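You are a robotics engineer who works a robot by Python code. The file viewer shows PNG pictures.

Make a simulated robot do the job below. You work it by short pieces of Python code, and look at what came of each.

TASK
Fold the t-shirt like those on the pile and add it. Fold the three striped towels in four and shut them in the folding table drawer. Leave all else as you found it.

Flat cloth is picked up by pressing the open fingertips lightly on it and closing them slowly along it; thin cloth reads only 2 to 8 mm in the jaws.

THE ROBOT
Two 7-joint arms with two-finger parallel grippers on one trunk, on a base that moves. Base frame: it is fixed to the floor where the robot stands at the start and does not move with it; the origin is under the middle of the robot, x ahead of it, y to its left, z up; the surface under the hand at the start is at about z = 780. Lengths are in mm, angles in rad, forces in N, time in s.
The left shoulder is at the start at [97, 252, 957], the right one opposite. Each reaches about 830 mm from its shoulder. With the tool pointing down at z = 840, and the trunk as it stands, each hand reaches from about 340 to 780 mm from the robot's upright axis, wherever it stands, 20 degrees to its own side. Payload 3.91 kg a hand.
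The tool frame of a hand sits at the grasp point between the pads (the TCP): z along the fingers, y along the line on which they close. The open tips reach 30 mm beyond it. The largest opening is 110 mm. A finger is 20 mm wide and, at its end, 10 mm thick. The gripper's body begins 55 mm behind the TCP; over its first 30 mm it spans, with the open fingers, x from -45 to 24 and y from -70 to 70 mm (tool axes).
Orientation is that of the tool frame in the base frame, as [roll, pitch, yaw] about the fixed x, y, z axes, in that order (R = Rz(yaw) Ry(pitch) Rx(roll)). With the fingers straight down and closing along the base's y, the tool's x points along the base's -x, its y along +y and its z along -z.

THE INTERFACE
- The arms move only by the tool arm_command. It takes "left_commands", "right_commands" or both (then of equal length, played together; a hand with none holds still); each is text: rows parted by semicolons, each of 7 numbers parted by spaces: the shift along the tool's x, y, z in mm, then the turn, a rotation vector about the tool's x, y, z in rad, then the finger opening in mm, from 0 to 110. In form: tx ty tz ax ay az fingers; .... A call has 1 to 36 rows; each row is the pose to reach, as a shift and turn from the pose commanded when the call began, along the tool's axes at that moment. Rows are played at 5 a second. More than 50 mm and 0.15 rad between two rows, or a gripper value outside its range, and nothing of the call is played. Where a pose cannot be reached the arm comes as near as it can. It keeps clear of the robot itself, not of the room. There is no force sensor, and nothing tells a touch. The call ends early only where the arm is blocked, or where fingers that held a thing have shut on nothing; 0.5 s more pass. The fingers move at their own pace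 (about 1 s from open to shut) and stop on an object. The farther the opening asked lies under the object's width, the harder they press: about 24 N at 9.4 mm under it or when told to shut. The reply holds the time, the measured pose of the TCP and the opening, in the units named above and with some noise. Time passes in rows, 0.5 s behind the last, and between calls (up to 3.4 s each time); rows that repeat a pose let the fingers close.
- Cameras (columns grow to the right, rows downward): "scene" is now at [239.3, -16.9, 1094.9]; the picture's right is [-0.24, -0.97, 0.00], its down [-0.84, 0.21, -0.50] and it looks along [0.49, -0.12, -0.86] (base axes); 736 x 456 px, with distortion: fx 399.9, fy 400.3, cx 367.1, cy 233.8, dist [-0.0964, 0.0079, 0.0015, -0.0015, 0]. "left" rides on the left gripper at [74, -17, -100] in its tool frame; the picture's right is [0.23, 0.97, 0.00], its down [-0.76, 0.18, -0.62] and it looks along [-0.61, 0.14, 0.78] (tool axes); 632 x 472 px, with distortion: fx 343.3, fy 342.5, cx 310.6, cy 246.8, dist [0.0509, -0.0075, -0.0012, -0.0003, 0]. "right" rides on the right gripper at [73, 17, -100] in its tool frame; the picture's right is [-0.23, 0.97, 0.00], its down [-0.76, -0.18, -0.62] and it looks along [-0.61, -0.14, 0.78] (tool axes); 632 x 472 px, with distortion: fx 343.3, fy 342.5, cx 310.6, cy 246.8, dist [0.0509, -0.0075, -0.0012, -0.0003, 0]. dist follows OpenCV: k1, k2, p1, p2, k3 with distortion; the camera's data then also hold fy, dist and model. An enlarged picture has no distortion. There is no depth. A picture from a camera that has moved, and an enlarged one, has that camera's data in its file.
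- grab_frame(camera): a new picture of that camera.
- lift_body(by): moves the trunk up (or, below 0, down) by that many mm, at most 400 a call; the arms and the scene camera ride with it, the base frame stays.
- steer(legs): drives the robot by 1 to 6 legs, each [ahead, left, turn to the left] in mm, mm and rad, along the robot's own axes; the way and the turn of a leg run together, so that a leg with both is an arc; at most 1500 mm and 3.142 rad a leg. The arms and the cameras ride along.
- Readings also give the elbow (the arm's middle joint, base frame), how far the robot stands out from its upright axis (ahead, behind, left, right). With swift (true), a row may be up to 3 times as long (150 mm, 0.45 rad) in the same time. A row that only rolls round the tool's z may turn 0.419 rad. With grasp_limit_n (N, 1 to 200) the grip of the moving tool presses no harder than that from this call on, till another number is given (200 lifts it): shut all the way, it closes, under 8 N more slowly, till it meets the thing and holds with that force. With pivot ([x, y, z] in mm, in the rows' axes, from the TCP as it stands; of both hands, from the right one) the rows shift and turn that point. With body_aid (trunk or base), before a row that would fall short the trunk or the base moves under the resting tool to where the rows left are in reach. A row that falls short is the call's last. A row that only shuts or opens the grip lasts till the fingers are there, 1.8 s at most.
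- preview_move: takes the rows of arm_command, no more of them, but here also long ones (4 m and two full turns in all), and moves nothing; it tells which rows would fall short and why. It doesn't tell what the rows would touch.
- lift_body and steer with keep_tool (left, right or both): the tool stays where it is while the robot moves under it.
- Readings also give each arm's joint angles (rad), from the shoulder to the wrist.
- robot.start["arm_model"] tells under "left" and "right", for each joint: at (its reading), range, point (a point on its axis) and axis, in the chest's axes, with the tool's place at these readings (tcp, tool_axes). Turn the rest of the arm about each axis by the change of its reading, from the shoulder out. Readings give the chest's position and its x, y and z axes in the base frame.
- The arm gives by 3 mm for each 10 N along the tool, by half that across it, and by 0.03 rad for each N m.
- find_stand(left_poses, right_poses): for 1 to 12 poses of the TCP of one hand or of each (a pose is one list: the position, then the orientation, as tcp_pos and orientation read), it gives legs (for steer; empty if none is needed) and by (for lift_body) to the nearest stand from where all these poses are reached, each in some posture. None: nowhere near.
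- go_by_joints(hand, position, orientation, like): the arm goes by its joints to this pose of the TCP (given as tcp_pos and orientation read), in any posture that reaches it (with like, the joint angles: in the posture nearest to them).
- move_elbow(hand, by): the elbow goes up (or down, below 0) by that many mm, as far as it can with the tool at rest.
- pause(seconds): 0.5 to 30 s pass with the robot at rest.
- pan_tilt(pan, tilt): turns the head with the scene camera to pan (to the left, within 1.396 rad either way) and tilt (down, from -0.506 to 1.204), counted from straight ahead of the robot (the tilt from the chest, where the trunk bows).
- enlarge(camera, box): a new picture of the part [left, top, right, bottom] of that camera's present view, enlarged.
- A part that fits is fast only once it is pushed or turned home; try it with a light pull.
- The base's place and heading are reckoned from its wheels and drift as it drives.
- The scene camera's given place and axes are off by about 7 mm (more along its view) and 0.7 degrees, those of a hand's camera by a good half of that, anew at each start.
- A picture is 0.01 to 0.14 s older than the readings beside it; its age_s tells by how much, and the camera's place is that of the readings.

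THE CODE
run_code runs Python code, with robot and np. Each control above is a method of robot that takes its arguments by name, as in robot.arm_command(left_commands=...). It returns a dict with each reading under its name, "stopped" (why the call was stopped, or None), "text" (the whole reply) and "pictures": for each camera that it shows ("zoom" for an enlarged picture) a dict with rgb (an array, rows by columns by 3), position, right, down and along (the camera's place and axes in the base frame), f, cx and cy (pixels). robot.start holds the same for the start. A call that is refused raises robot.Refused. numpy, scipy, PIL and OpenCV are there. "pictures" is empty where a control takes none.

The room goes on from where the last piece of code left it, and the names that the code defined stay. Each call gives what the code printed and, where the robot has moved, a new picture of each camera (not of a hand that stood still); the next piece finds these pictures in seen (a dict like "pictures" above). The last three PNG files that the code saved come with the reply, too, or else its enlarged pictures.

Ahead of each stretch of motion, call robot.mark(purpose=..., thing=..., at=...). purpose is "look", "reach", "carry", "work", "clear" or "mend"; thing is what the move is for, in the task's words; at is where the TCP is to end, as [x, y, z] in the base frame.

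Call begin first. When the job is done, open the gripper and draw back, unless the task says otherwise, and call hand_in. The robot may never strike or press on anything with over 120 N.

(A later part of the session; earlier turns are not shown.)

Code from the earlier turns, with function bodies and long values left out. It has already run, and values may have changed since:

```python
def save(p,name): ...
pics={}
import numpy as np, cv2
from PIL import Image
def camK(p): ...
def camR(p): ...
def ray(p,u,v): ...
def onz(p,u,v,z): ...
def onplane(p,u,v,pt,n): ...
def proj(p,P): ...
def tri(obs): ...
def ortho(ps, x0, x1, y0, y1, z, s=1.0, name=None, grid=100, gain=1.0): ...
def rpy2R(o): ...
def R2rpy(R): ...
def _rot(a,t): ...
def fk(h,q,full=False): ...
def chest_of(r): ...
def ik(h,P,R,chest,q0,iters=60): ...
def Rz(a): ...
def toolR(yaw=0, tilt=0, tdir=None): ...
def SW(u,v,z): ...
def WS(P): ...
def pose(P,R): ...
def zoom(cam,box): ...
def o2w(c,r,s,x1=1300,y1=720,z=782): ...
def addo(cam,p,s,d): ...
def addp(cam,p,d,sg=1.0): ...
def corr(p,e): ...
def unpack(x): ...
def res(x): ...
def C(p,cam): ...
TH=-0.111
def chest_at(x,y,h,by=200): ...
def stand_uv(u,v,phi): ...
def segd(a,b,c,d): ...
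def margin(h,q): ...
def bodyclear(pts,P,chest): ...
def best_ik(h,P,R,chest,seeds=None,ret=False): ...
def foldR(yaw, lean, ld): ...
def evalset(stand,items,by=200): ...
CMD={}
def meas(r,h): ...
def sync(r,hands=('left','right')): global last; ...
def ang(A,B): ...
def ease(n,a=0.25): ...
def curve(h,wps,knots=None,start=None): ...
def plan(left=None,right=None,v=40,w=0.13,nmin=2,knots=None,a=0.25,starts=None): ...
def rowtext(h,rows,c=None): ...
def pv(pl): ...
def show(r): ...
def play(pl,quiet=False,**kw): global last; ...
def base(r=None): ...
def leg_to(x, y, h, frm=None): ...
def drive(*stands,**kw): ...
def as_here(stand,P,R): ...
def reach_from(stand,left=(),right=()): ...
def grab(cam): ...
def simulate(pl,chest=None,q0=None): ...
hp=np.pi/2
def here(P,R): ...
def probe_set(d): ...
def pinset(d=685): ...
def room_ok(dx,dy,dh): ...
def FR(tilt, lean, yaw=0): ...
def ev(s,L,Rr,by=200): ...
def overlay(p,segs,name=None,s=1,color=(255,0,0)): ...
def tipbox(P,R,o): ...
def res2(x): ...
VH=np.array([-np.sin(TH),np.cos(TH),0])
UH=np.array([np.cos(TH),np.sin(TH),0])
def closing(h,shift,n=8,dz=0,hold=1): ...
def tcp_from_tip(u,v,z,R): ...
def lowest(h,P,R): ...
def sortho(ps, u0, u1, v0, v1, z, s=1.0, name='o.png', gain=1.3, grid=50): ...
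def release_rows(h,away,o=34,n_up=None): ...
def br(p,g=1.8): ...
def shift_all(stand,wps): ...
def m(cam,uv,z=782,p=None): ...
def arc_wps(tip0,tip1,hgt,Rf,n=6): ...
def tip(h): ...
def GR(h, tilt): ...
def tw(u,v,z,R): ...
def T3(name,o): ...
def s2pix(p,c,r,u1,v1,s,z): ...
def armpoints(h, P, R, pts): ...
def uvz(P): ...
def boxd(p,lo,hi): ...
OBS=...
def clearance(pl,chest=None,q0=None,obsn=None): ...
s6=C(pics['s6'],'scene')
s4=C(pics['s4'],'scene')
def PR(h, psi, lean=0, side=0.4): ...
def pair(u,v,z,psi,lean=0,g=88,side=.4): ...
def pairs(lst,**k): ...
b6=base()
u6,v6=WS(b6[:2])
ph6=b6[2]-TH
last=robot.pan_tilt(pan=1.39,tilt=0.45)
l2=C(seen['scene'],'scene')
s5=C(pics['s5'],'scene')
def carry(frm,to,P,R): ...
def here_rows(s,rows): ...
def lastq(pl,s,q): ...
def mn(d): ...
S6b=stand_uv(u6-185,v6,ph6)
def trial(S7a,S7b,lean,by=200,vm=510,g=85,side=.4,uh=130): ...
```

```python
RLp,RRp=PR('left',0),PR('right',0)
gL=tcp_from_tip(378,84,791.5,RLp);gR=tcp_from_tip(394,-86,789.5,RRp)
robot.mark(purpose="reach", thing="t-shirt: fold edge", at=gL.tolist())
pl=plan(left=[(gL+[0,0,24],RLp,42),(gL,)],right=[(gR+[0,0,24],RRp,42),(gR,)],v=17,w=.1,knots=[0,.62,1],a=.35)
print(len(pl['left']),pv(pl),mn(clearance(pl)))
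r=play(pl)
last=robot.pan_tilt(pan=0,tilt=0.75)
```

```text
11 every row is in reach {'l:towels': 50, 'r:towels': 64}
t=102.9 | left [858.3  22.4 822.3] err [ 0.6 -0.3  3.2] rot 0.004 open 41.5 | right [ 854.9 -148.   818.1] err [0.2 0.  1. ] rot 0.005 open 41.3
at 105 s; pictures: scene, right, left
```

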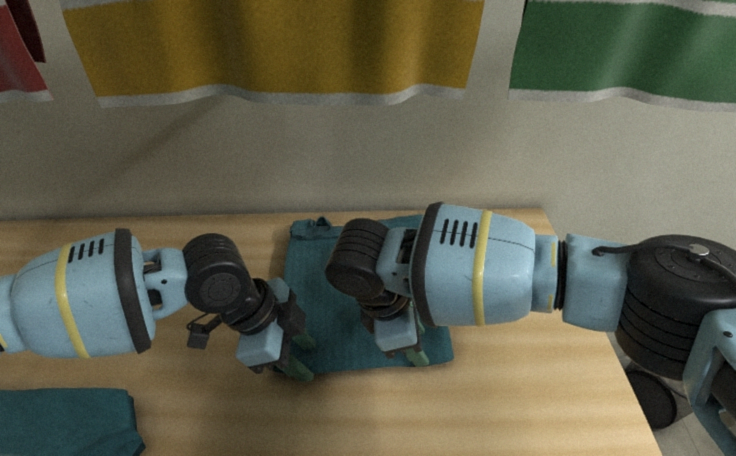

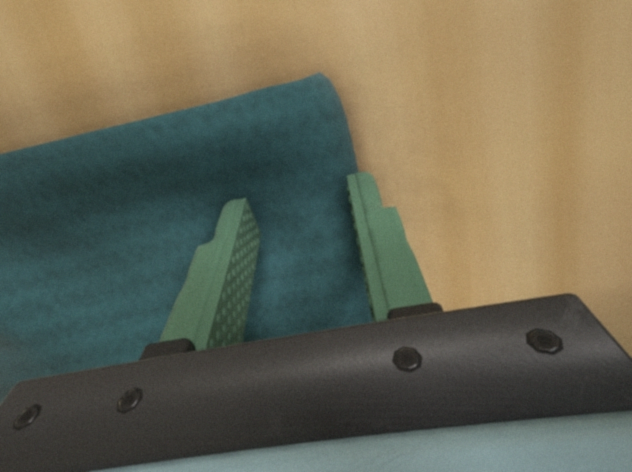

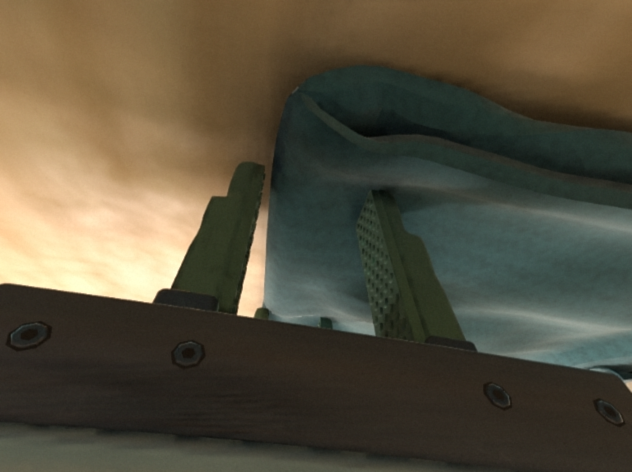

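```python
robot.mark(purpose="work", thing="t-shirt: pinch the fold edge", at=gL.tolist())
r=play(dict(left=closing('left',UH*3,n=6),right=closing('right',UH*3,n=6,dz=-2)))
```

```text
t=107.3 | left [860.5  21.5 822.1] err [-0.2 -0.9  3. ] rot 0.003 open 7.5 | right [ 858.1 -147.4  818.3] err [0.4 0.9 3.2] rot 0.003 open 8.8
at 107 s; pictures: scene, right, left
```

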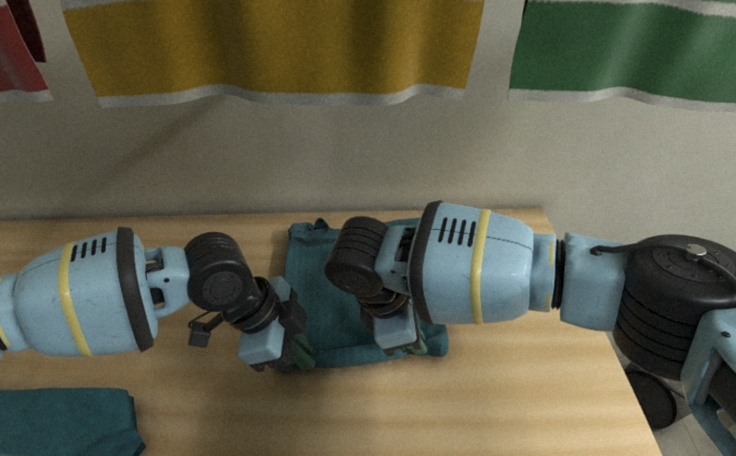

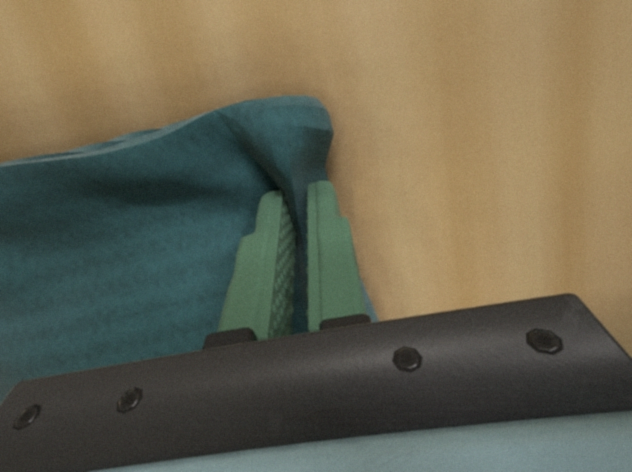

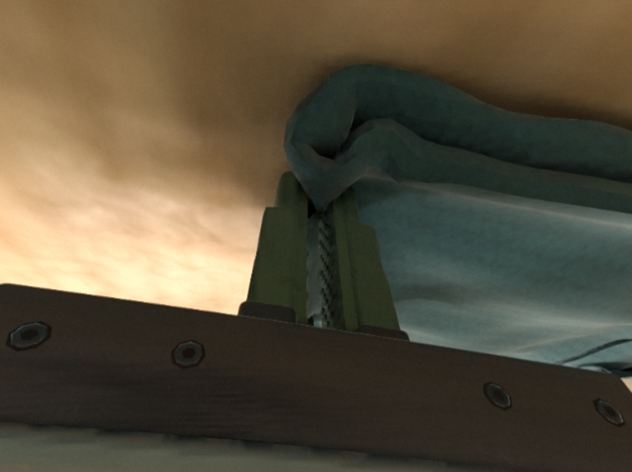

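```python
k=dict(g=85,side=.4)
robot.mark(purpose="carry", thing="t-shirt to the pile", at=SW(180,640,865).tolist())
A=plan(**pairs([(382,-1,825,0),(355,-1,870,0)],**k),v=22);print(pv(A))
r=play(A)
b=base();t=b[:2]-UH[:2]*205
r=drive((t[0],t[1],b[2]))
print([r[h+'_opening'] for h in CMD],[uvz(tip(h)) for h in CMD])
```

```text
every row is in reach
t=109.0 | left [835.9  24.9 897.6] err [ 1.1 -0.4 -0. ] rot 0.004 open 6.8 | right [ 816.8 -143.7  897.8] err [ 0.8 -0.   0.2] rot 0.003 open 8.7 
base [161.0, 11.0, -0.146] wanted [155.062, 10.808, -0.146] None []
[6.8, 8.7] [array([156.3,  80.3, 869.3]), array([155.6, -89.1, 869.3])]
at 111 s; pictures: scene, right, left
```

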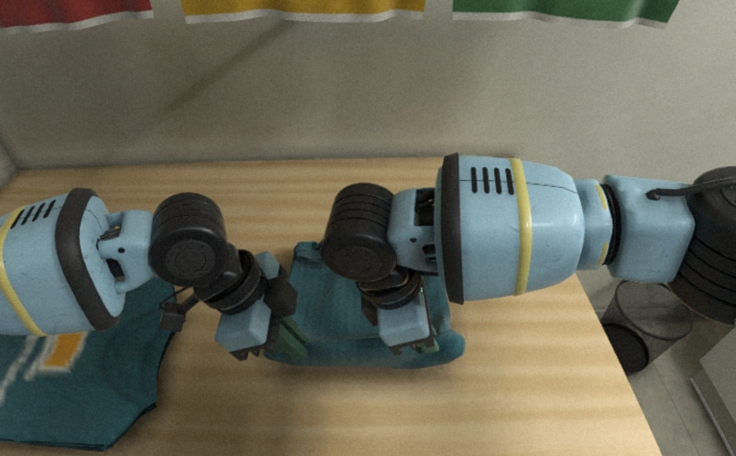

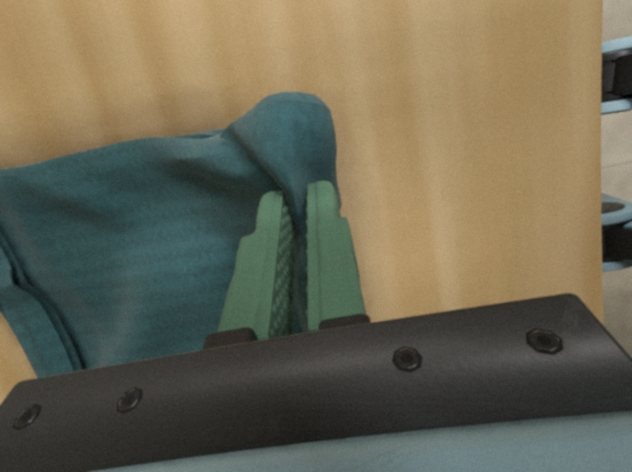

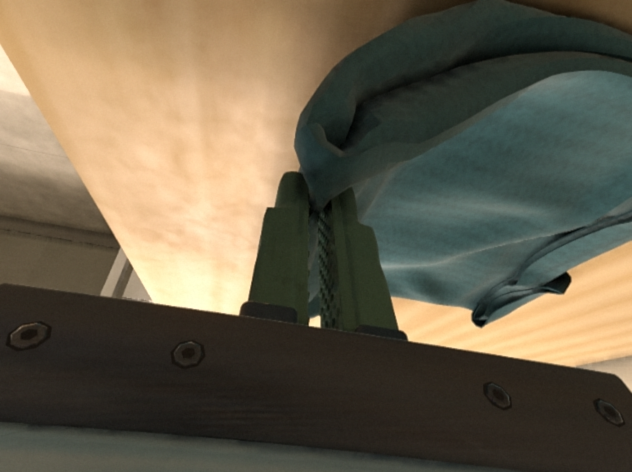

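```python
S7a=stand_uv(-330,-10,.88);S7b=stand_uv(-240,140,1.0);lean=.75
bb=base()
tg=pair(160,265,1192,hp,lean,**k);m1=pair(180,-5,1000,0,.15,**k);m2=pair(205,-35,1150,.12,.45,**k)
B=plan(**{h:[m1[h],m2[h],carry(S7a,bb,*tg[h])] for h in CMD},v=32,w=.1)
print(len(B['left']),pv(B),mn(clearance(B)),[uvz(B[h][-1][0]) for h in B])
qB=lastq(B,bb,None)
for f in(.33,.66,1):
    s=bb+(np.array(S7a)-bb)*f
    st7={h:[*carry(bb,s,*B[h][-1][:2]),0] for h in B}
    print('  turn',f,[uvz(st7[h][0]) for h in B],mn(clearance({h:[st7[h]] for h in B},chest_at(*s),qB)))
C1=plan(**pairs([(184,295,1165,hp,lean),(183,510,965,hp,lean)],**k),v=45,starts=st7)
print(pv({h:B[h][1::2]+here_rows(S7a,C1[h]) for h in B}))
```

```text
23 left hand would fall short: row 23 (row 23: the arm would meet the robot's body; short by 12.0 mm and 0.035 rad; no clear posture reaches the last pose from here; it does with the base -71.0 mm ahead and -71.0 to the left; it does with the tool turned by [-0.07, 0.244, -0.07] rad about the base axes; with body_aid the robot looks for a place from which the rows are in reach) {'r:towels': 68} [array([ 129.8, -148.7, 1212.2]), array([ 233.4, -283.4, 1212.2])]
  turn 0.33 [array([ 150.4,  -15.5, 1212.2]), array([ 289.5, -113.3, 1212.2])] {'r:towels': 13}
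  turn 0.66 [array([ 128.6,  119.2, 1212.2]), array([ 290.4,   67.2, 1212.2])] {'r:towels': 14}
  turn 1 [array([  63.3,  246.2, 1212.2]), array([ 233.3,  246.2, 1212.2])] {'r:towels': 42}
left hand would fall short: row 11, 12, 13 (row 11: the arm would meet the robot's body; short by 3.0 mm and 0.0 rad; the last pose is in reach with the trunk moved by -50.0 mm; with body_aid the robot looks for a place from which the rows are in reach)
at 111 s; pictures: scene
```

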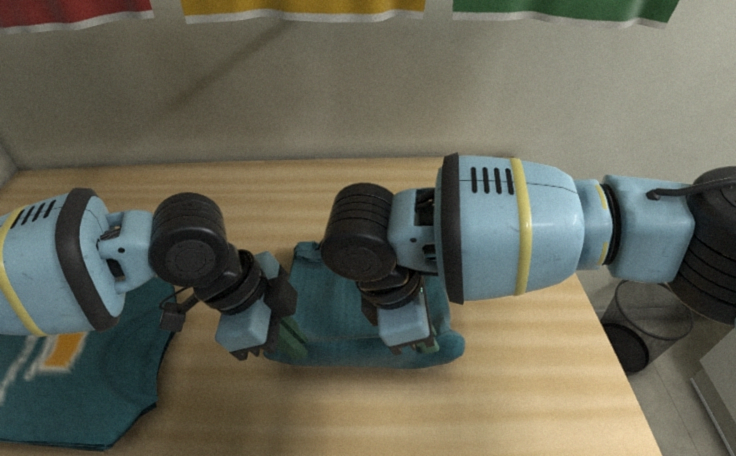

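```python
for S7a,lean,uh in((stand_uv(-330,-10,.88),.5,160),(stand_uv(-335,-35,.9),.6,155),(stand_uv(-335,-25,.92),.55,160)):
    tg=pair(uh,268,1192,hp,lean,**k);m1=pair(180,-5,1000,0,.15,**k);m2=pair(205,-35,1150,.12,.4,**k)
    B=plan(**{h:[m1[h],m2[h],carry(S7a,bb,*tg[h])] for h in CMD},v=32,w=.1)
    print(len(B['left']),pv(B),mn(clearance(B)))
    qB=lastq(B,bb,None)
    for f in(.33,.66,1):
        s=bb+(np.array(S7a)-bb)*f
        st7={h:[*carry(bb,s,*B[h][-1][:2]),0] for h in B}
        print('  turn',f,mn(clearance({h:[st7[h]] for h in B},chest_at(*s),qB)),end='')
    C1=plan(**pairs([(184,295,1165,hp,lean),(183,500,975,hp,.85)],**k),v=45,starts=st7)
    print('\n',mn(clearance(C1,chest_at(*S7a),qB)),pv({h:B[h][1::2]+here_rows(S7a,C1[h]) for h in B}))
```

```text
23 every row is in reach {'r:towels': 63}
  turn 0.33 {'r:towels': 10}  turn 0.66 {'r:towels': 9}  turn 1 {'r:towels': 45}
 {'r:towels': 15} every row is in reach
23 every row is in reach {'r:towels': 50}
  turn 0.33 {'r:towels': 0}  turn 0.66 {'r:towels': 7}  turn 1 {'r:towels': 49}
 {'r:towels': 15} every row is in reach
24 every row is in reach {'r:towels': 61}
  turn 0.33 {'r:towels': 2}  turn 0.66 {'r:towels': 5}  turn 1 {'r:towels': 45}
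 {'r:towels': 15} left hand would fall short: row 14 (row 14: the arm would meet the robot's body; short by 29.0 mm and 0.0 rad; the last pose is in reach with the trunk moved by -50.0 mm; with body_aid the robot looks for a place from which the rows are in reach)
at 111 s; pictures: scene
```

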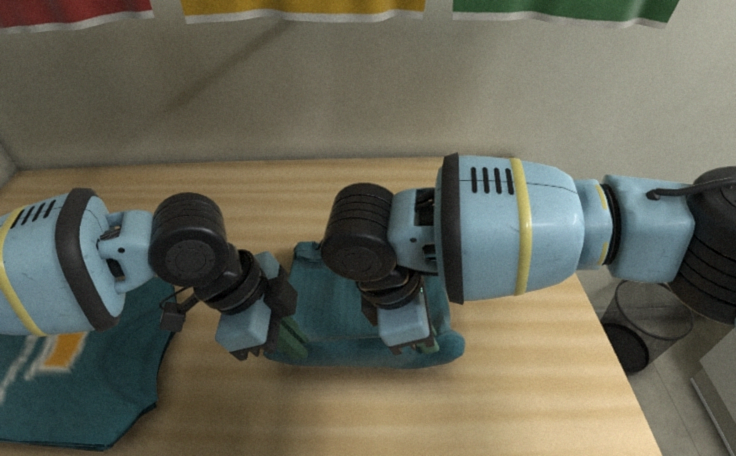

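```python
S7a=stand_uv(-332,-18,.88);lean=.5
tg=pair(160,268,1192,hp,lean,**k);m1=pair(180,-5,1000,0,.15,**k);m2=pair(205,-35,1150,.12,.35,**k)
B=plan(**{h:[m1[h],m2[h],carry(S7a,bb,*tg[h])] for h in CMD},v=30,w=.09)
t=pv(B);print(len(B['left']),t)
if 'every' in t: r=play(B);print(r['left_elbow'],r['right_elbow'],uvz(np.array(r['right_elbow'])))
```

```text
24 every row is in reach
t=116.3 | left [ 598.7 -185.8 1215.7] err [-0.4 -0.1 -0.5] rot 0.003 open 6.5 | right [ 685.8 -332.  1216.2] err [-1.4 -0.9 -0. ] rot 0.004 open 7.5 
[522.9, 137.2, 1324.8] [354.0, -508.0, 1282.9] [ -63.8 -487.6 1282.9]
at 116 s; pictures: scene, right, left
```

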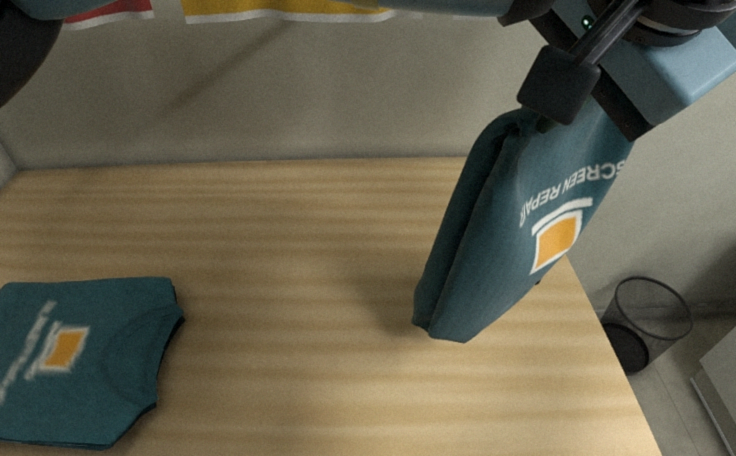

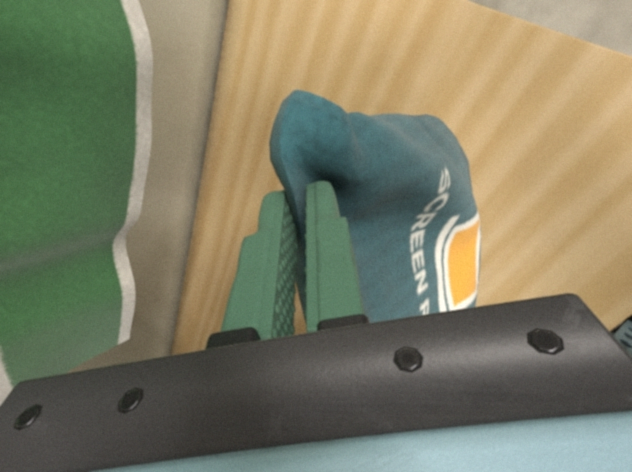

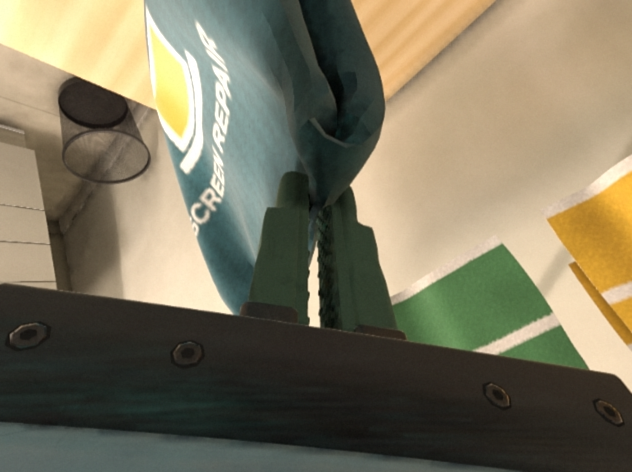

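```python
bb=base();Sm=stand_uv(-345,-8,(bb[2]-TH+.88)/2)
r=drive(Sm,S7a)
last=robot.pan_tilt(pan=0,tilt=0.8)
print([uvz(tip(h)) for h in CMD],[r[h+'_opening'] for h in CMD],uvz(np.array(r['right_elbow'])))
```

```text
base [138.4, -12.8, 0.755] wanted [139.449, -11.613, 0.769] None []
[array([  76.4,  261. , 1192. ]), array([ 246.9,  258.8, 1192.5])] [6.5, 6.5] [ 209.3 -129.9 1283.1]
at 122 s; pictures: scene, right, left
```

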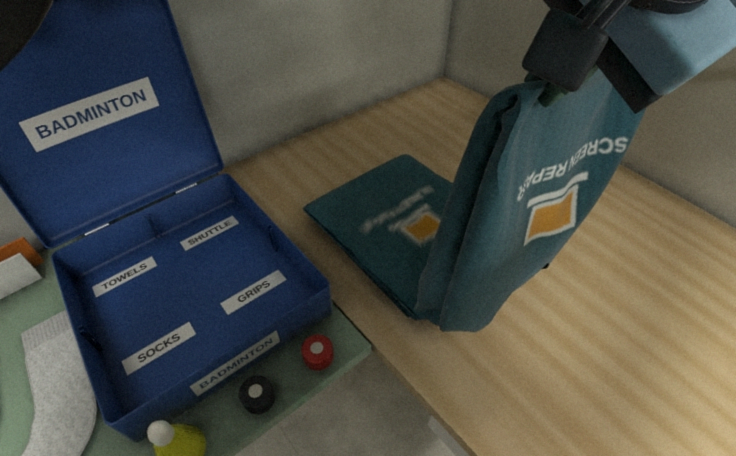

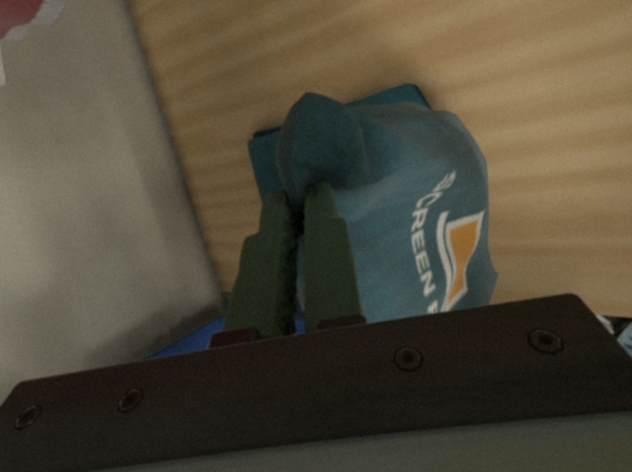

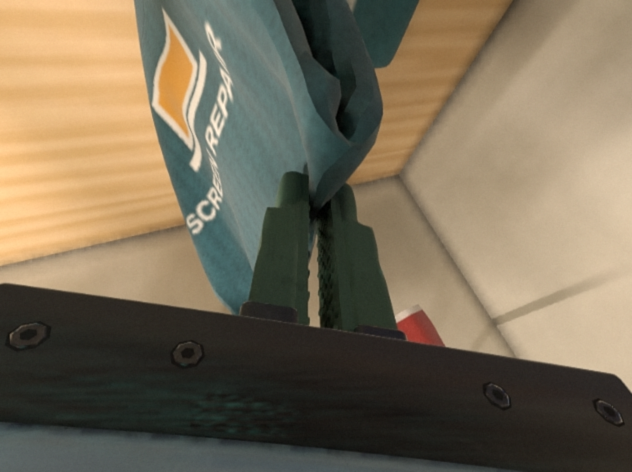

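```python
z0=zoom('scene',[390,190,630,350]);z1=zoom('right',[230,60,530,330]);pics['hang']=dict(seen)
Image.fromarray(br(z0)).save('z0.png');Image.fromarray(br(z1)).save('z1.png')
print('pile',m('scene',(304,208),820),m('scene',(407,153),816),m('scene',(412,318),812))
```

```text
pile [ 50.4 625.9] [323.7 632.6] [ 43.3 330.2]
at 123 s; pictures: z0.png, z1.png
```

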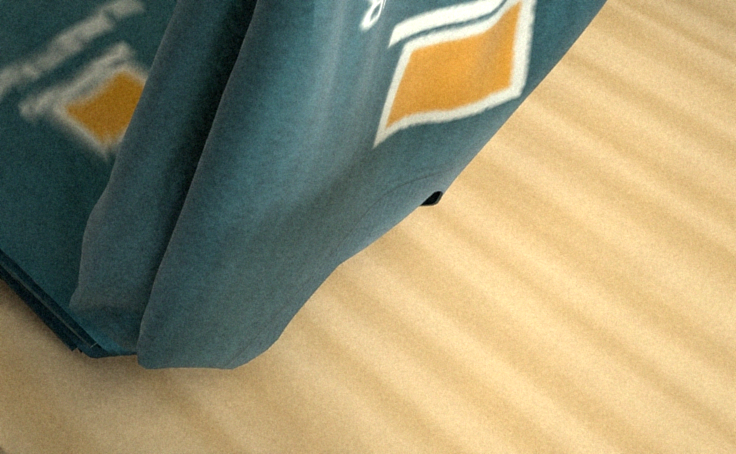

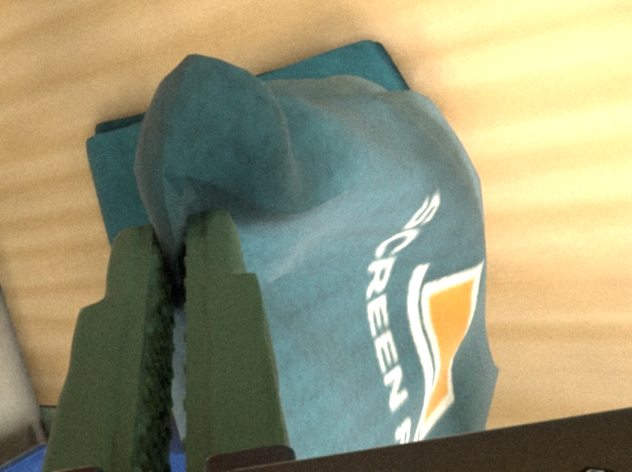

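```python
C1=plan(**pairs([(184,275,1180,hp,.5),(185,315,1148,hp,.52),(185,368,1105,hp,.6),(185,500,972,hp,.8)],**k),v=22,w=.08)
t=pv(C1);print(len(C1['left']),t,mn(clearance(C1)))
if 'every' in t:
    r=play(C1);print(uvz(np.array(r['left_elbow'])),uvz(np.array(r['right_elbow'])))
    sortho([grab('scene')],-50,450,150,750,815,1.4,gain=1.7)
```

```text
20 every row is in reach {'r:towels': 20}
t=127.5 | left [612.6 437.8 991.1] err [ 0.2  0.9 -0.2] rot 0.001 open 6.5 | right [781.5 418.3 991.2] err [ 0.2  0.2 -0.1] rot 0.002 open 6.3 
[-268.6  438.3 1202.8] [ 176.2   49.2 1158. ]
at 128 s; pictures: scene, right, left, o.png
```

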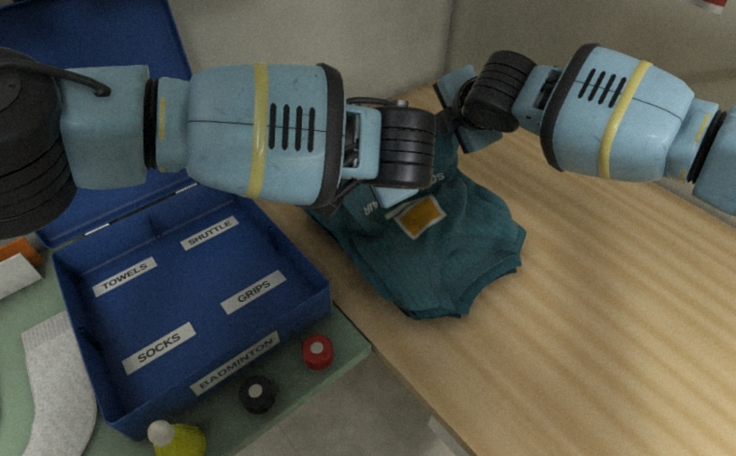

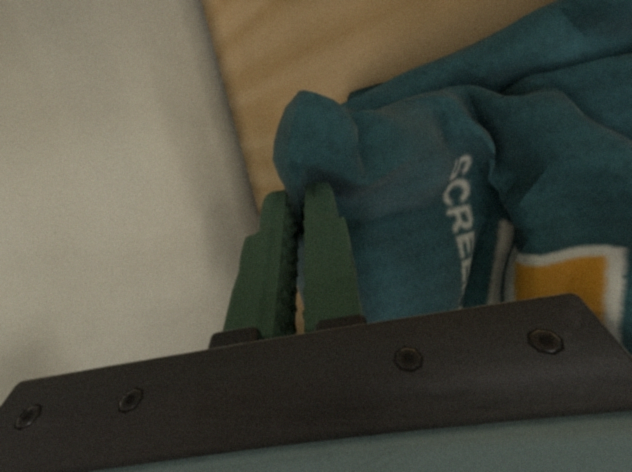

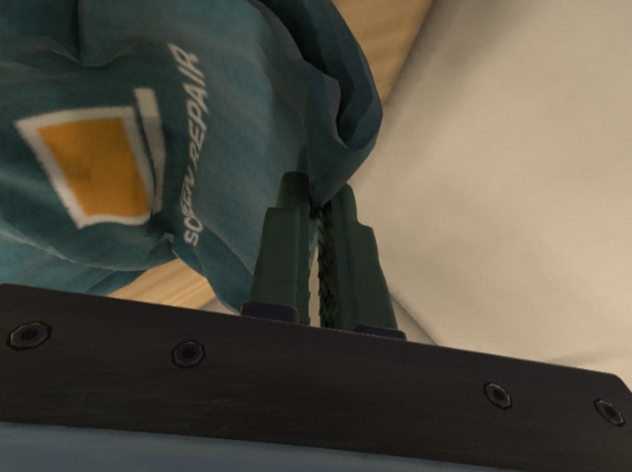

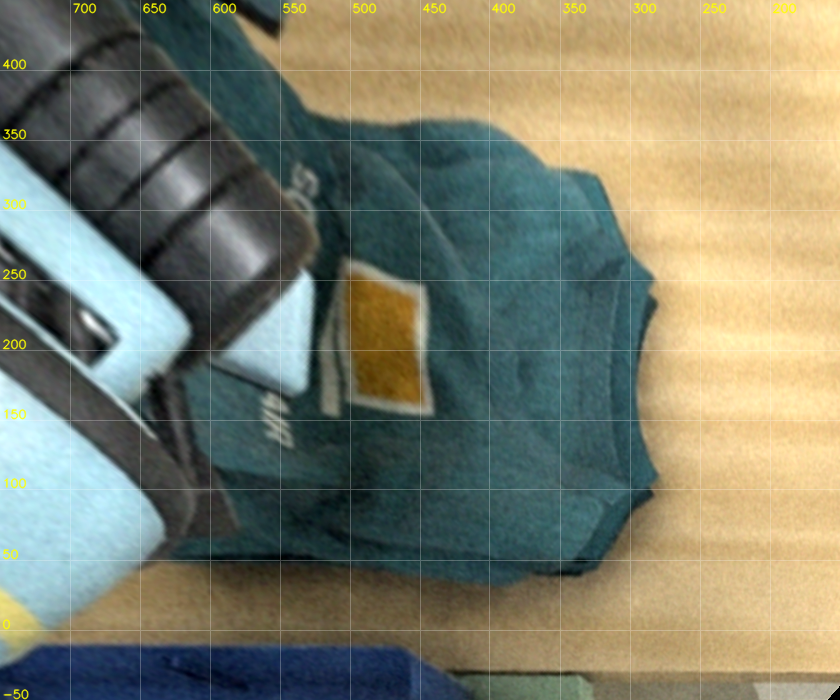

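```python
S7b=stand_uv(-255,145,1.0);bb=base();q=None
for f in(.25,.5,.75,1):
    s=bb+(np.array(S7b)-bb)*f;one={h:[CMD[h]] for h in CMD}
    print(f,mn(clearance(one,chest_at(*s),q)));q=lastq(one,s,q)
keep={h:list(CMD[h]) for h in CMD}
r=drive(S7b,keep_tool='both')
for h in CMD: print(h,CMD[h][0]-keep[h][0],r[h+'_opening'],uvz(np.array(r[h+'_elbow'])))
sortho([grab('scene')],-50,450,150,750,820,1.4,gain=1.7)
```

```text
0.25 {'r:towels': 53}
0.5 {'r:towels': 17}
0.75 {'l:plain': 81, 'r:towels': -8}
1 {'l:plain': 57, 'r:towels': -20}
base [237.9, 144.1, 0.884] wanted [234.031, 141.855, 0.889] None []
left [ 2.5 -2.   0. ] 6.5 [-191.2  556.6 1215. ]
right [ 2.5 -3.6 -0.6] 6.3 [ 325.5   81.2 1165. ]
at 132 s; pictures: scene, right, o.png
```

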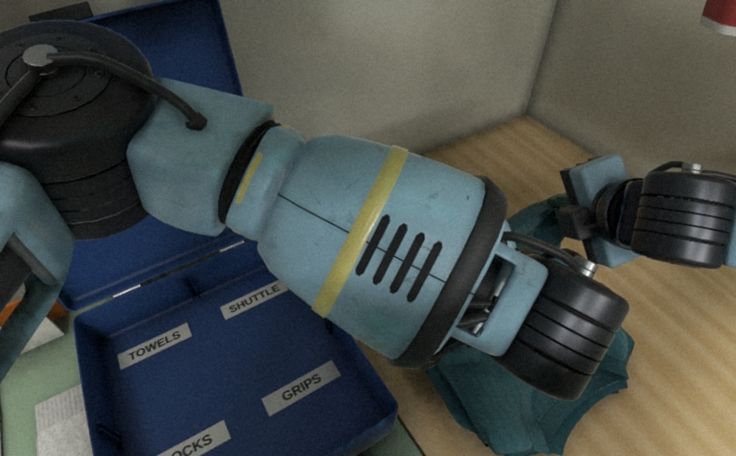

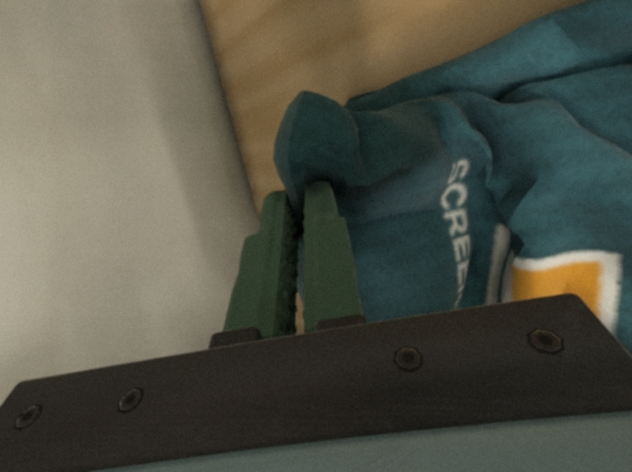

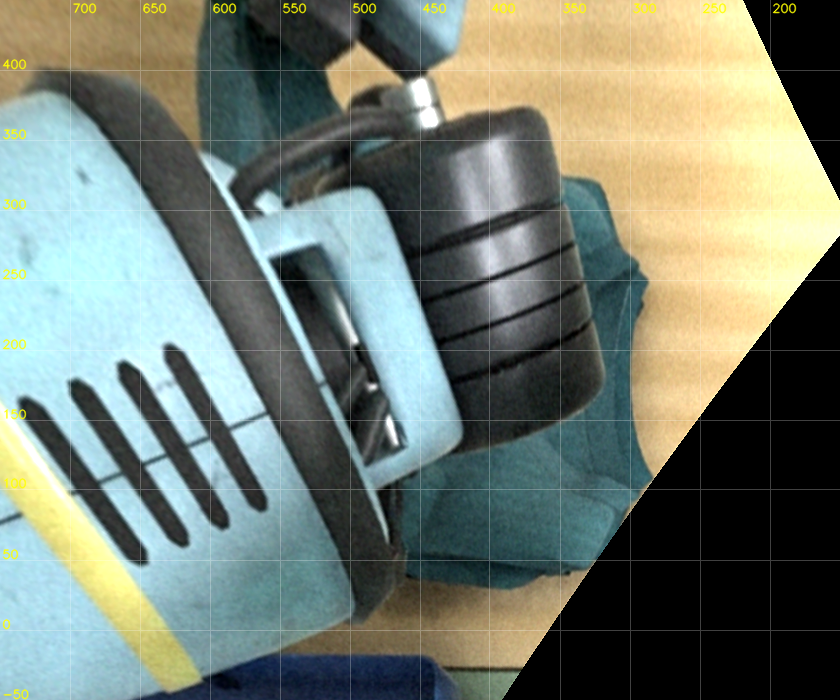

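```python
for le in(-.1,.05,.2):
    C2=plan(**pairs([(184,580,895,hp,.4),(183,636,840,hp,le)],**k),v=20,w=.08)
    t=pv(C2);print(le,len(C2['left']),t,mn(clearance(C2)))
    if 'every' in t: break
if 'every' in t:
    r=play(C2);print(uvz(np.array(r['left_elbow'])),uvz(np.array(r['right_elbow'])))
    sortho([grab('scene')],-50,450,150,750,830,1.4,gain=1.7)
```

```text
-0.1 17 every row is in reach {'l:case': 35, 'l:lid': 79, 'l:plain': 42, 'r:towels': -23}
t=136.6 | left [627.7 595.1 868.8] err [-0.2  0.3  1.3] rot 0.006 open 6.3 | right [796.7 575.8 868.1] err [-0.2 -0.1  0.6] rot 0.006 open 5.3 
[-290.7  627.2 1096.9] [ 111.2  362.1 1103. ]
at 137 s; pictures: scene, right, left, o.png
```

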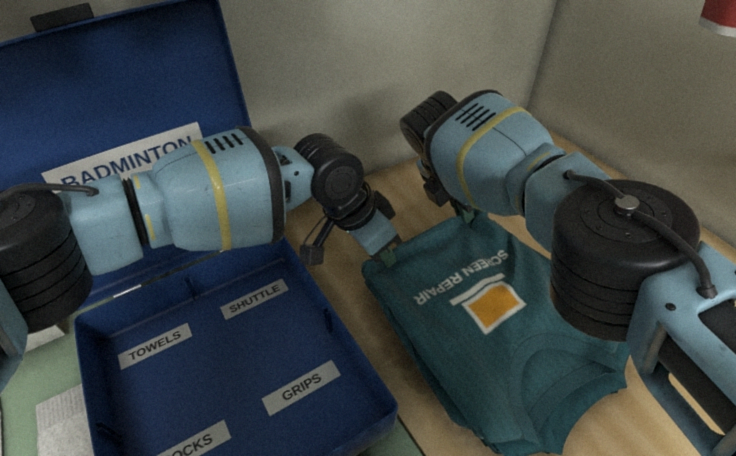

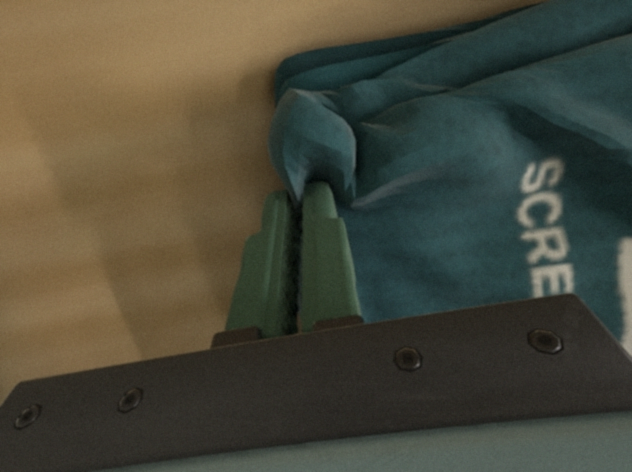

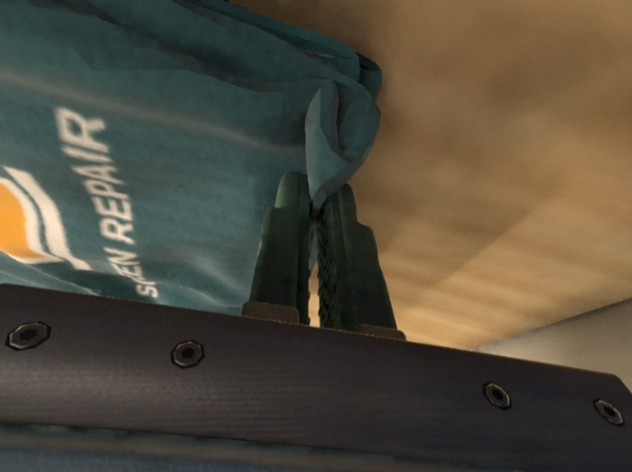

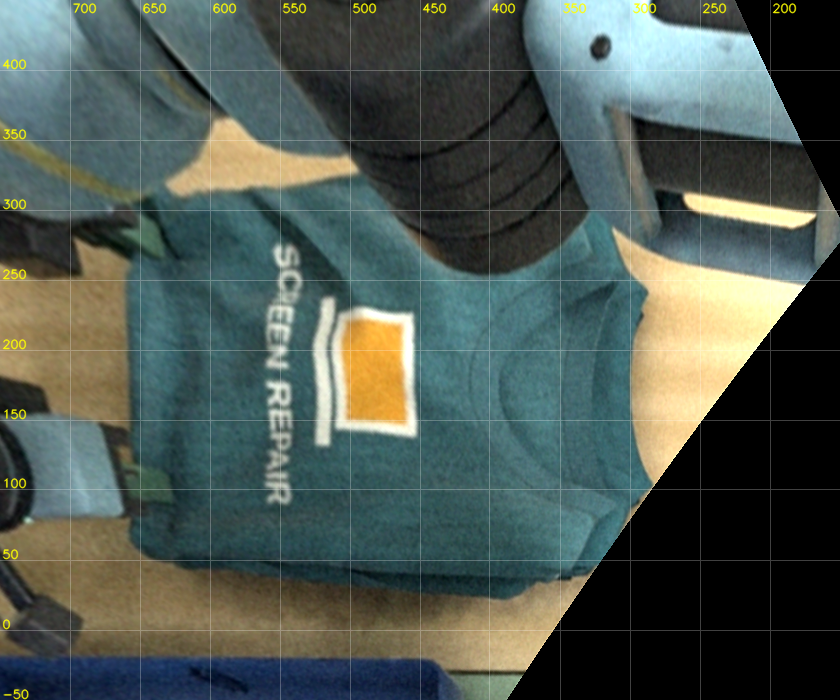

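```python
robot.mark(purpose="clear", thing="t-shirt on the pile", at=SW(60,560,990).tolist())
a={h:[[CMD[h][0]+[0,0,2],CMD[h][1],20],[CMD[h][0]+[0,0,6],CMD[h][1],36]] for h in CMD}
W={'left':[(a['left'][-1][0]+[0,0,45]-UH*15,None,40),(SW(40,580,985),PR('left',hp,.1,.25),40)],'right':[(a['right'][-1][0]+[0,0,45]-UH*15-VH*4,None,40),(SW(215,560,965),PR('right',hp,.25,.3),40)]}
b=plan(**W,v=28,starts={h:a[h][-1] for h in a},a=.2,knots=[0,.4,1])
pl={h:a[h]+b[h] for h in a};t=pv(pl);print(len(pl['left']),t,mn(clearance(pl)))
if 'every' in t: r=play(pl)
```

```text
10 every row is in reach {'l:case': 37, 'l:lid': 76, 'l:plain': 14, 'r:towels': 0}
t=139.6 | left [575.4 542.6 985.1] err [-0.   1.1  0.1] rot 0.003 open 40.3 | right [747.2 503.6 965.2] err [0.1 1.4 0.2] rot 0.002 open 40.0
at 140 s; pictures: scene, right, left
```

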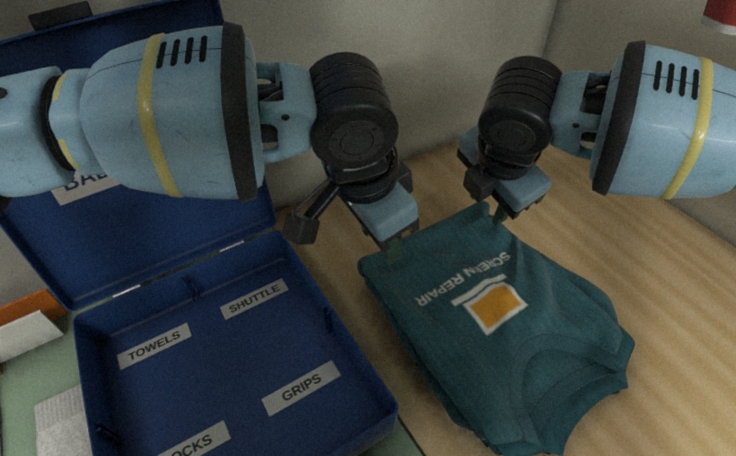

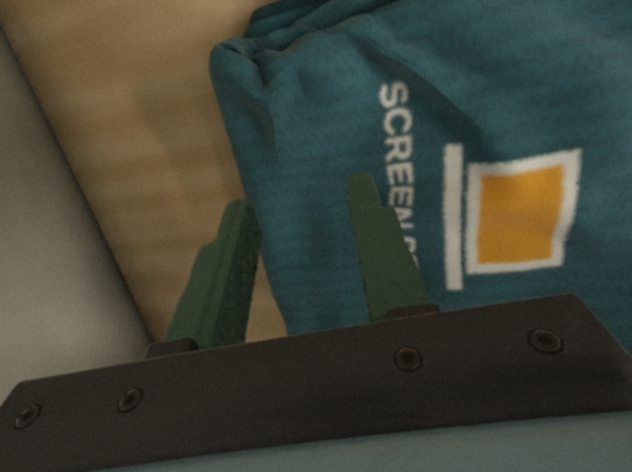

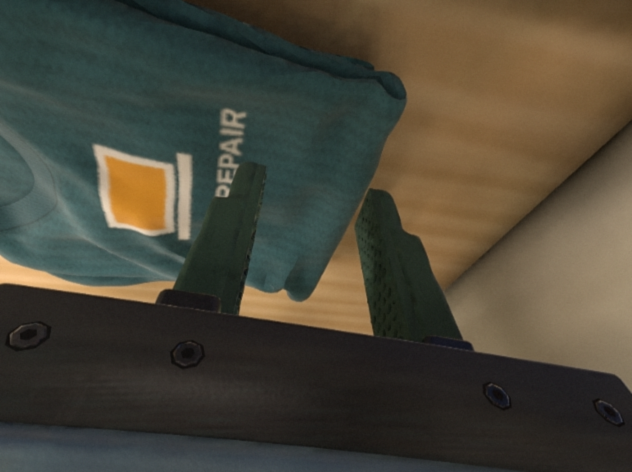

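```python
pics['pile']=dict(seen)
z0=zoom('scene',[330,180,660,456]);Image.fromarray(br(z0)).save('z0.png')
sortho([C(z0,'scene')],-50,450,200,750,830,1.6,gain=1.7)
S,L,R_=[C(seen[c],c) for c in('scene','left','right')]
T3('print c1',[(S,526,305),(R_,581,150),(L,107,229)])
T3('print c2',[(S,487,334),(R_,562,266),(L,94,144)])
T3('print c3',[(S,502,279),(R_,470,164),(L,173,236)])
T3('print c4',[(S,461,304),(R_,468,274),(L,172,164)])
T3('near fold corner',[(S,359,262),(L,402,82)])
T3('far fold corner',[(S,486,201),(L,301,300),(R_,213,47)])
```

```text
print c1 [210. 447.] 855 [4.7, 2.3, 3.3]
print c2 [136.7 448.7] 839 [1.8, 2.4, 1.5]
print c3 [212.7 498.3] 855 [3.4, 3.2, 2.5]
print c4 [136.9 502.3] 845 [3.5, 3.1, 2.2]
near fold corner [ 48.9 648.5] 845 [3.0, 3.0]
far fold corner [308.  634.6] 860 [1.0, 3.3, 3.6]
at 140 s; pictures: z0.png, o.png
```

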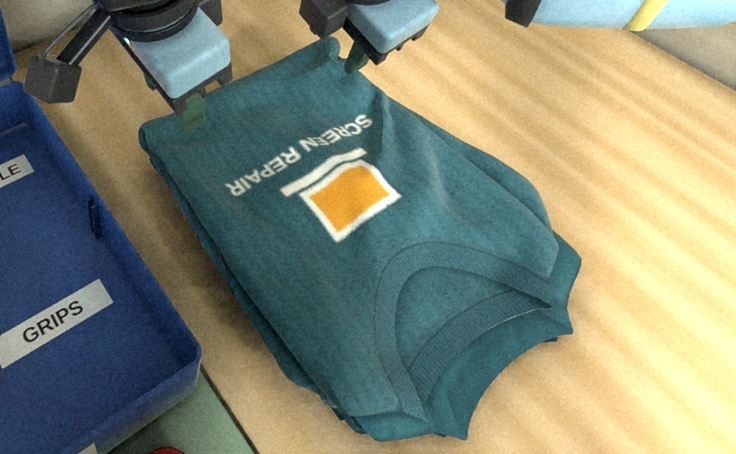

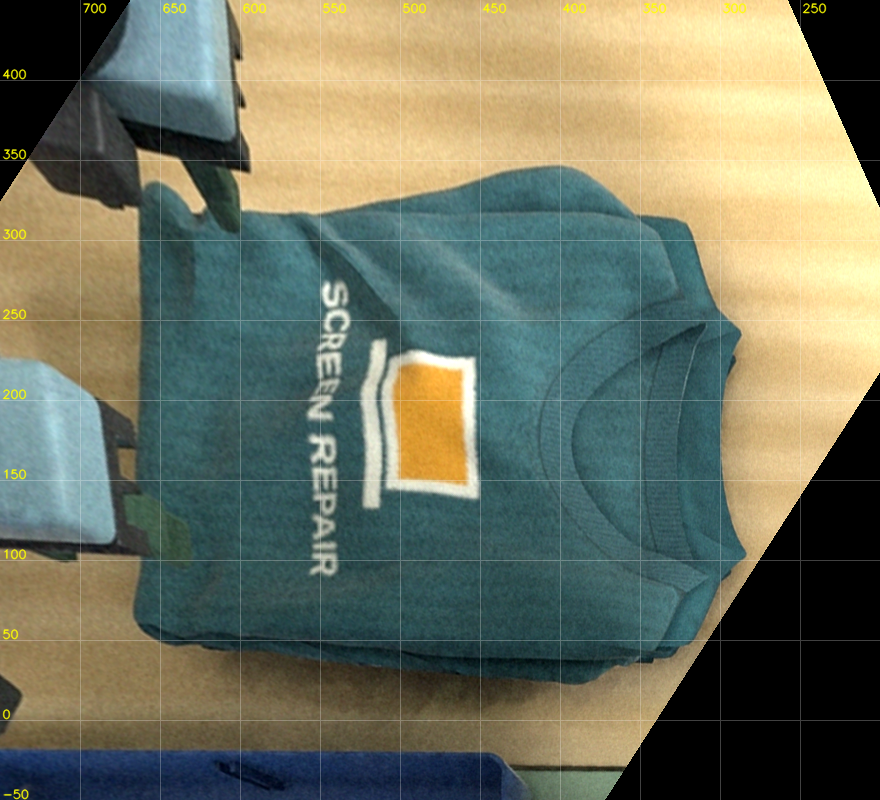

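```python
RLt=toolR(TH);RRt=toolR(TH+np.pi)
robot.mark(purpose="reach", thing="t-shirt: tuck in the sides", at=SW(385,415,905).tolist())
pl=plan(left=[(SW(8,402,925),RLt,42)],right=[(SW(388,415,905),RRt,52)],v=32,w=.1)
t=pv(pl);print(len(pl['left']),t,mn(clearance(pl)))
if 'every' in t: r=play(pl);print(uvz(np.array(r['left_elbow'])),uvz(np.array(r['right_elbow'])))
```

```text
9 every row is in reach {'l:case': 27, 'l:plain': 12, 'r:towels': -20}
t=142.0 | left [524.1 368.3 924.6] err [ 0.2  0.2 -0.4] rot 0.003 open 40.3 | right [902.8 339.2 905.5] err [-0.2  0.2  0.5] rot 0.004 open 53.0 
[-226.7  595.  1170.9] [ 320.5  118.7 1151.9]
at 142 s; pictures: scene, right, left
```

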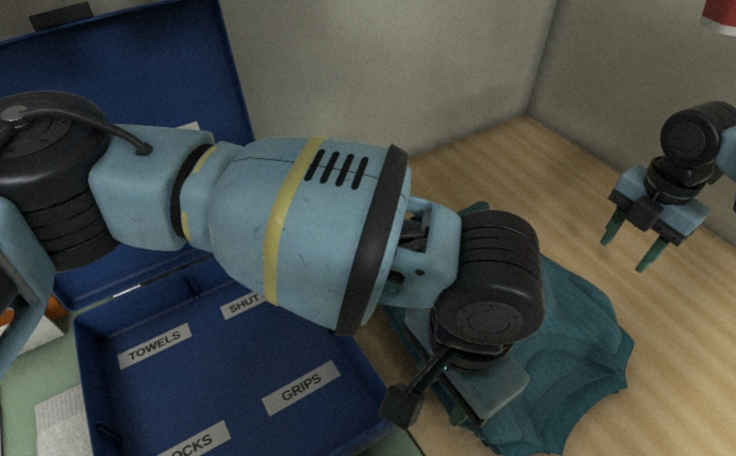

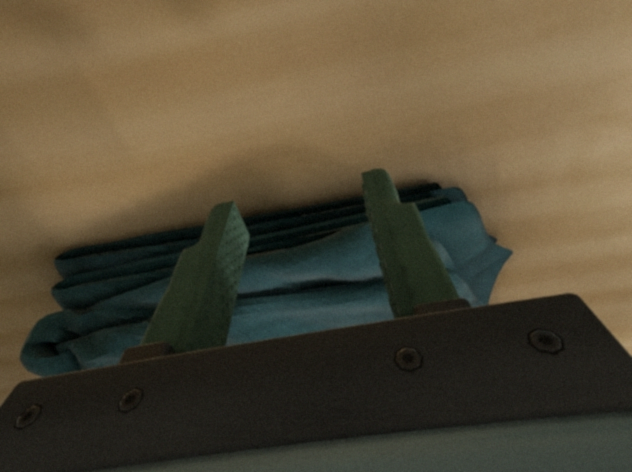

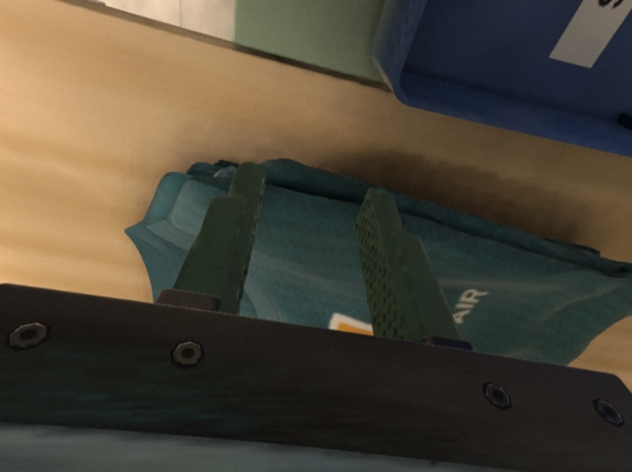

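```python
S,L,R_=[C(seen[c],c) for c in('scene','left','right')]
z0=zoom('right',[170,150,530,350]);Image.fromarray(br(z0)).save('z0.png')
z1=zoom('left',[120,60,520,320]);Image.fromarray(br(z1)).save('z1.png')
for z in(815,825,835): print(z,'far',m('right',(355,224),z),m('scene',(603,293),z),'near',m('left',(284,159),z),m('left',(400,193),z),m('scene',(452,418),z))
print('pile',m('right',(437,184),790),m('right',(55,257),790),m('right',(455,187),812),m('right',(53,288),812),m('left',(226,161),790),m('left',(200,163),812),m('left',(598,250),800))
for z in(850,865,880):print('case',z,m('left',(408,104),z),m('left',(631,152),z))
T3('case corner',[(L,405,98),(S,393,412)])
```

```text
815 far [331.5 393.8] [358.7 402.9] near [ 30.  389.9] [ 36.2 469.9] [ 29.1 393. ]
825 far [338.7 393.7] [348.8 401. ] near [ 25.6 389.6] [ 31.4 465.7] [ 25.6 391.3]
835 far [345.9 393.7] [338.9 399.2] near [ 21.1 389.3] [ 26.7 461.5] [ 22.1 389.6]
pile [333.4 334.4] [336.3 628.6] [342.4 329.9] [323.3 626.2] [ 52.1 351.3] [ 46.4 338.7] [ 57.4 648.7]
case 850 [-25.1 440.4] [-27.  557.8]
case 865 [-28.2 435.4] [-30.  542.4]
case 880 [-31.4 430.4] [-33.  526.9]
case corner [-32.5 433.6] 853 [5.5, 5.5]
at 142 s; pictures: z0.png, z1.png
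```

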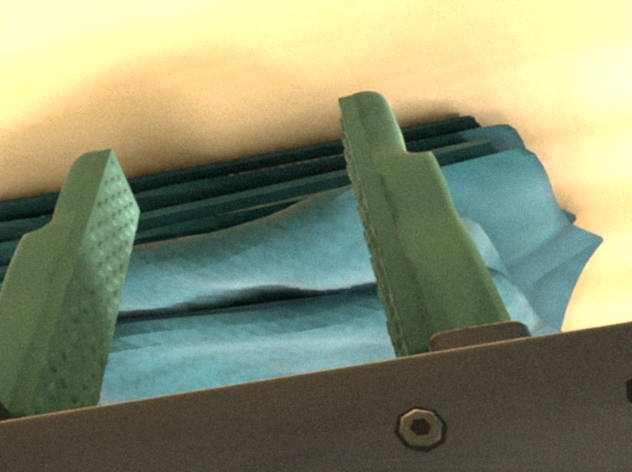

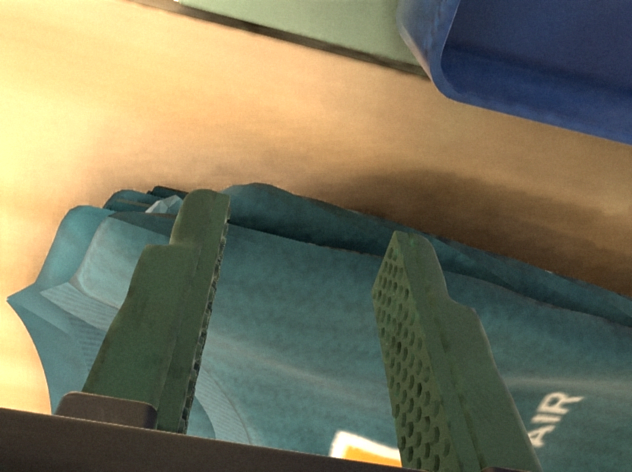

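```python
robot.mark(purpose="work", thing="t-shirt: tuck in the sides", at=SW(329,416,848).tolist())
p1=plan(left=[(SW(5,410,862),None,38),(SW(8,412,846),)],right=[(SW(372,416,866),None,38),(SW(364,416,848),)],v=22,knots=[0,.7,1],a=.2)
p2=plan(left=[(SW(42,412,848),)],right=[(SW(328,416,849),)],v=9,starts={h:p1[h][-1] for h in p1})
p3=plan(left=[(SW(26,412,856),),(SW(15,400,930),)],right=[(SW(345,416,857),),(SW(350,410,925),)],v=24,knots=[0,.3,1],starts={h:p2[h][-1] for h in p1})
pl={h:p1[h]+p2[h]+p3[h] for h in p1};t=pv(pl);print(len(pl['left']),t,mn(clearance(pl)))
if 'every' in t: r=play(pl)
S,L,R_=[C(seen[c],c) for c in('scene','left','right')]
```

```text
18 every row is in reach {'l:case': 3, 'l:plain': 55, 'r:towels': -20}
t=146.3 | left [530.4 365.  929.9] err [-0.2 -0.4 -0.1] rot 0.002 open 37.2 | right [865.1 338.5 924.9] err [ 0.4  0.3 -0.1] rot 0.006 open 38.9
at 146 s; pictures: scene, right, left
```

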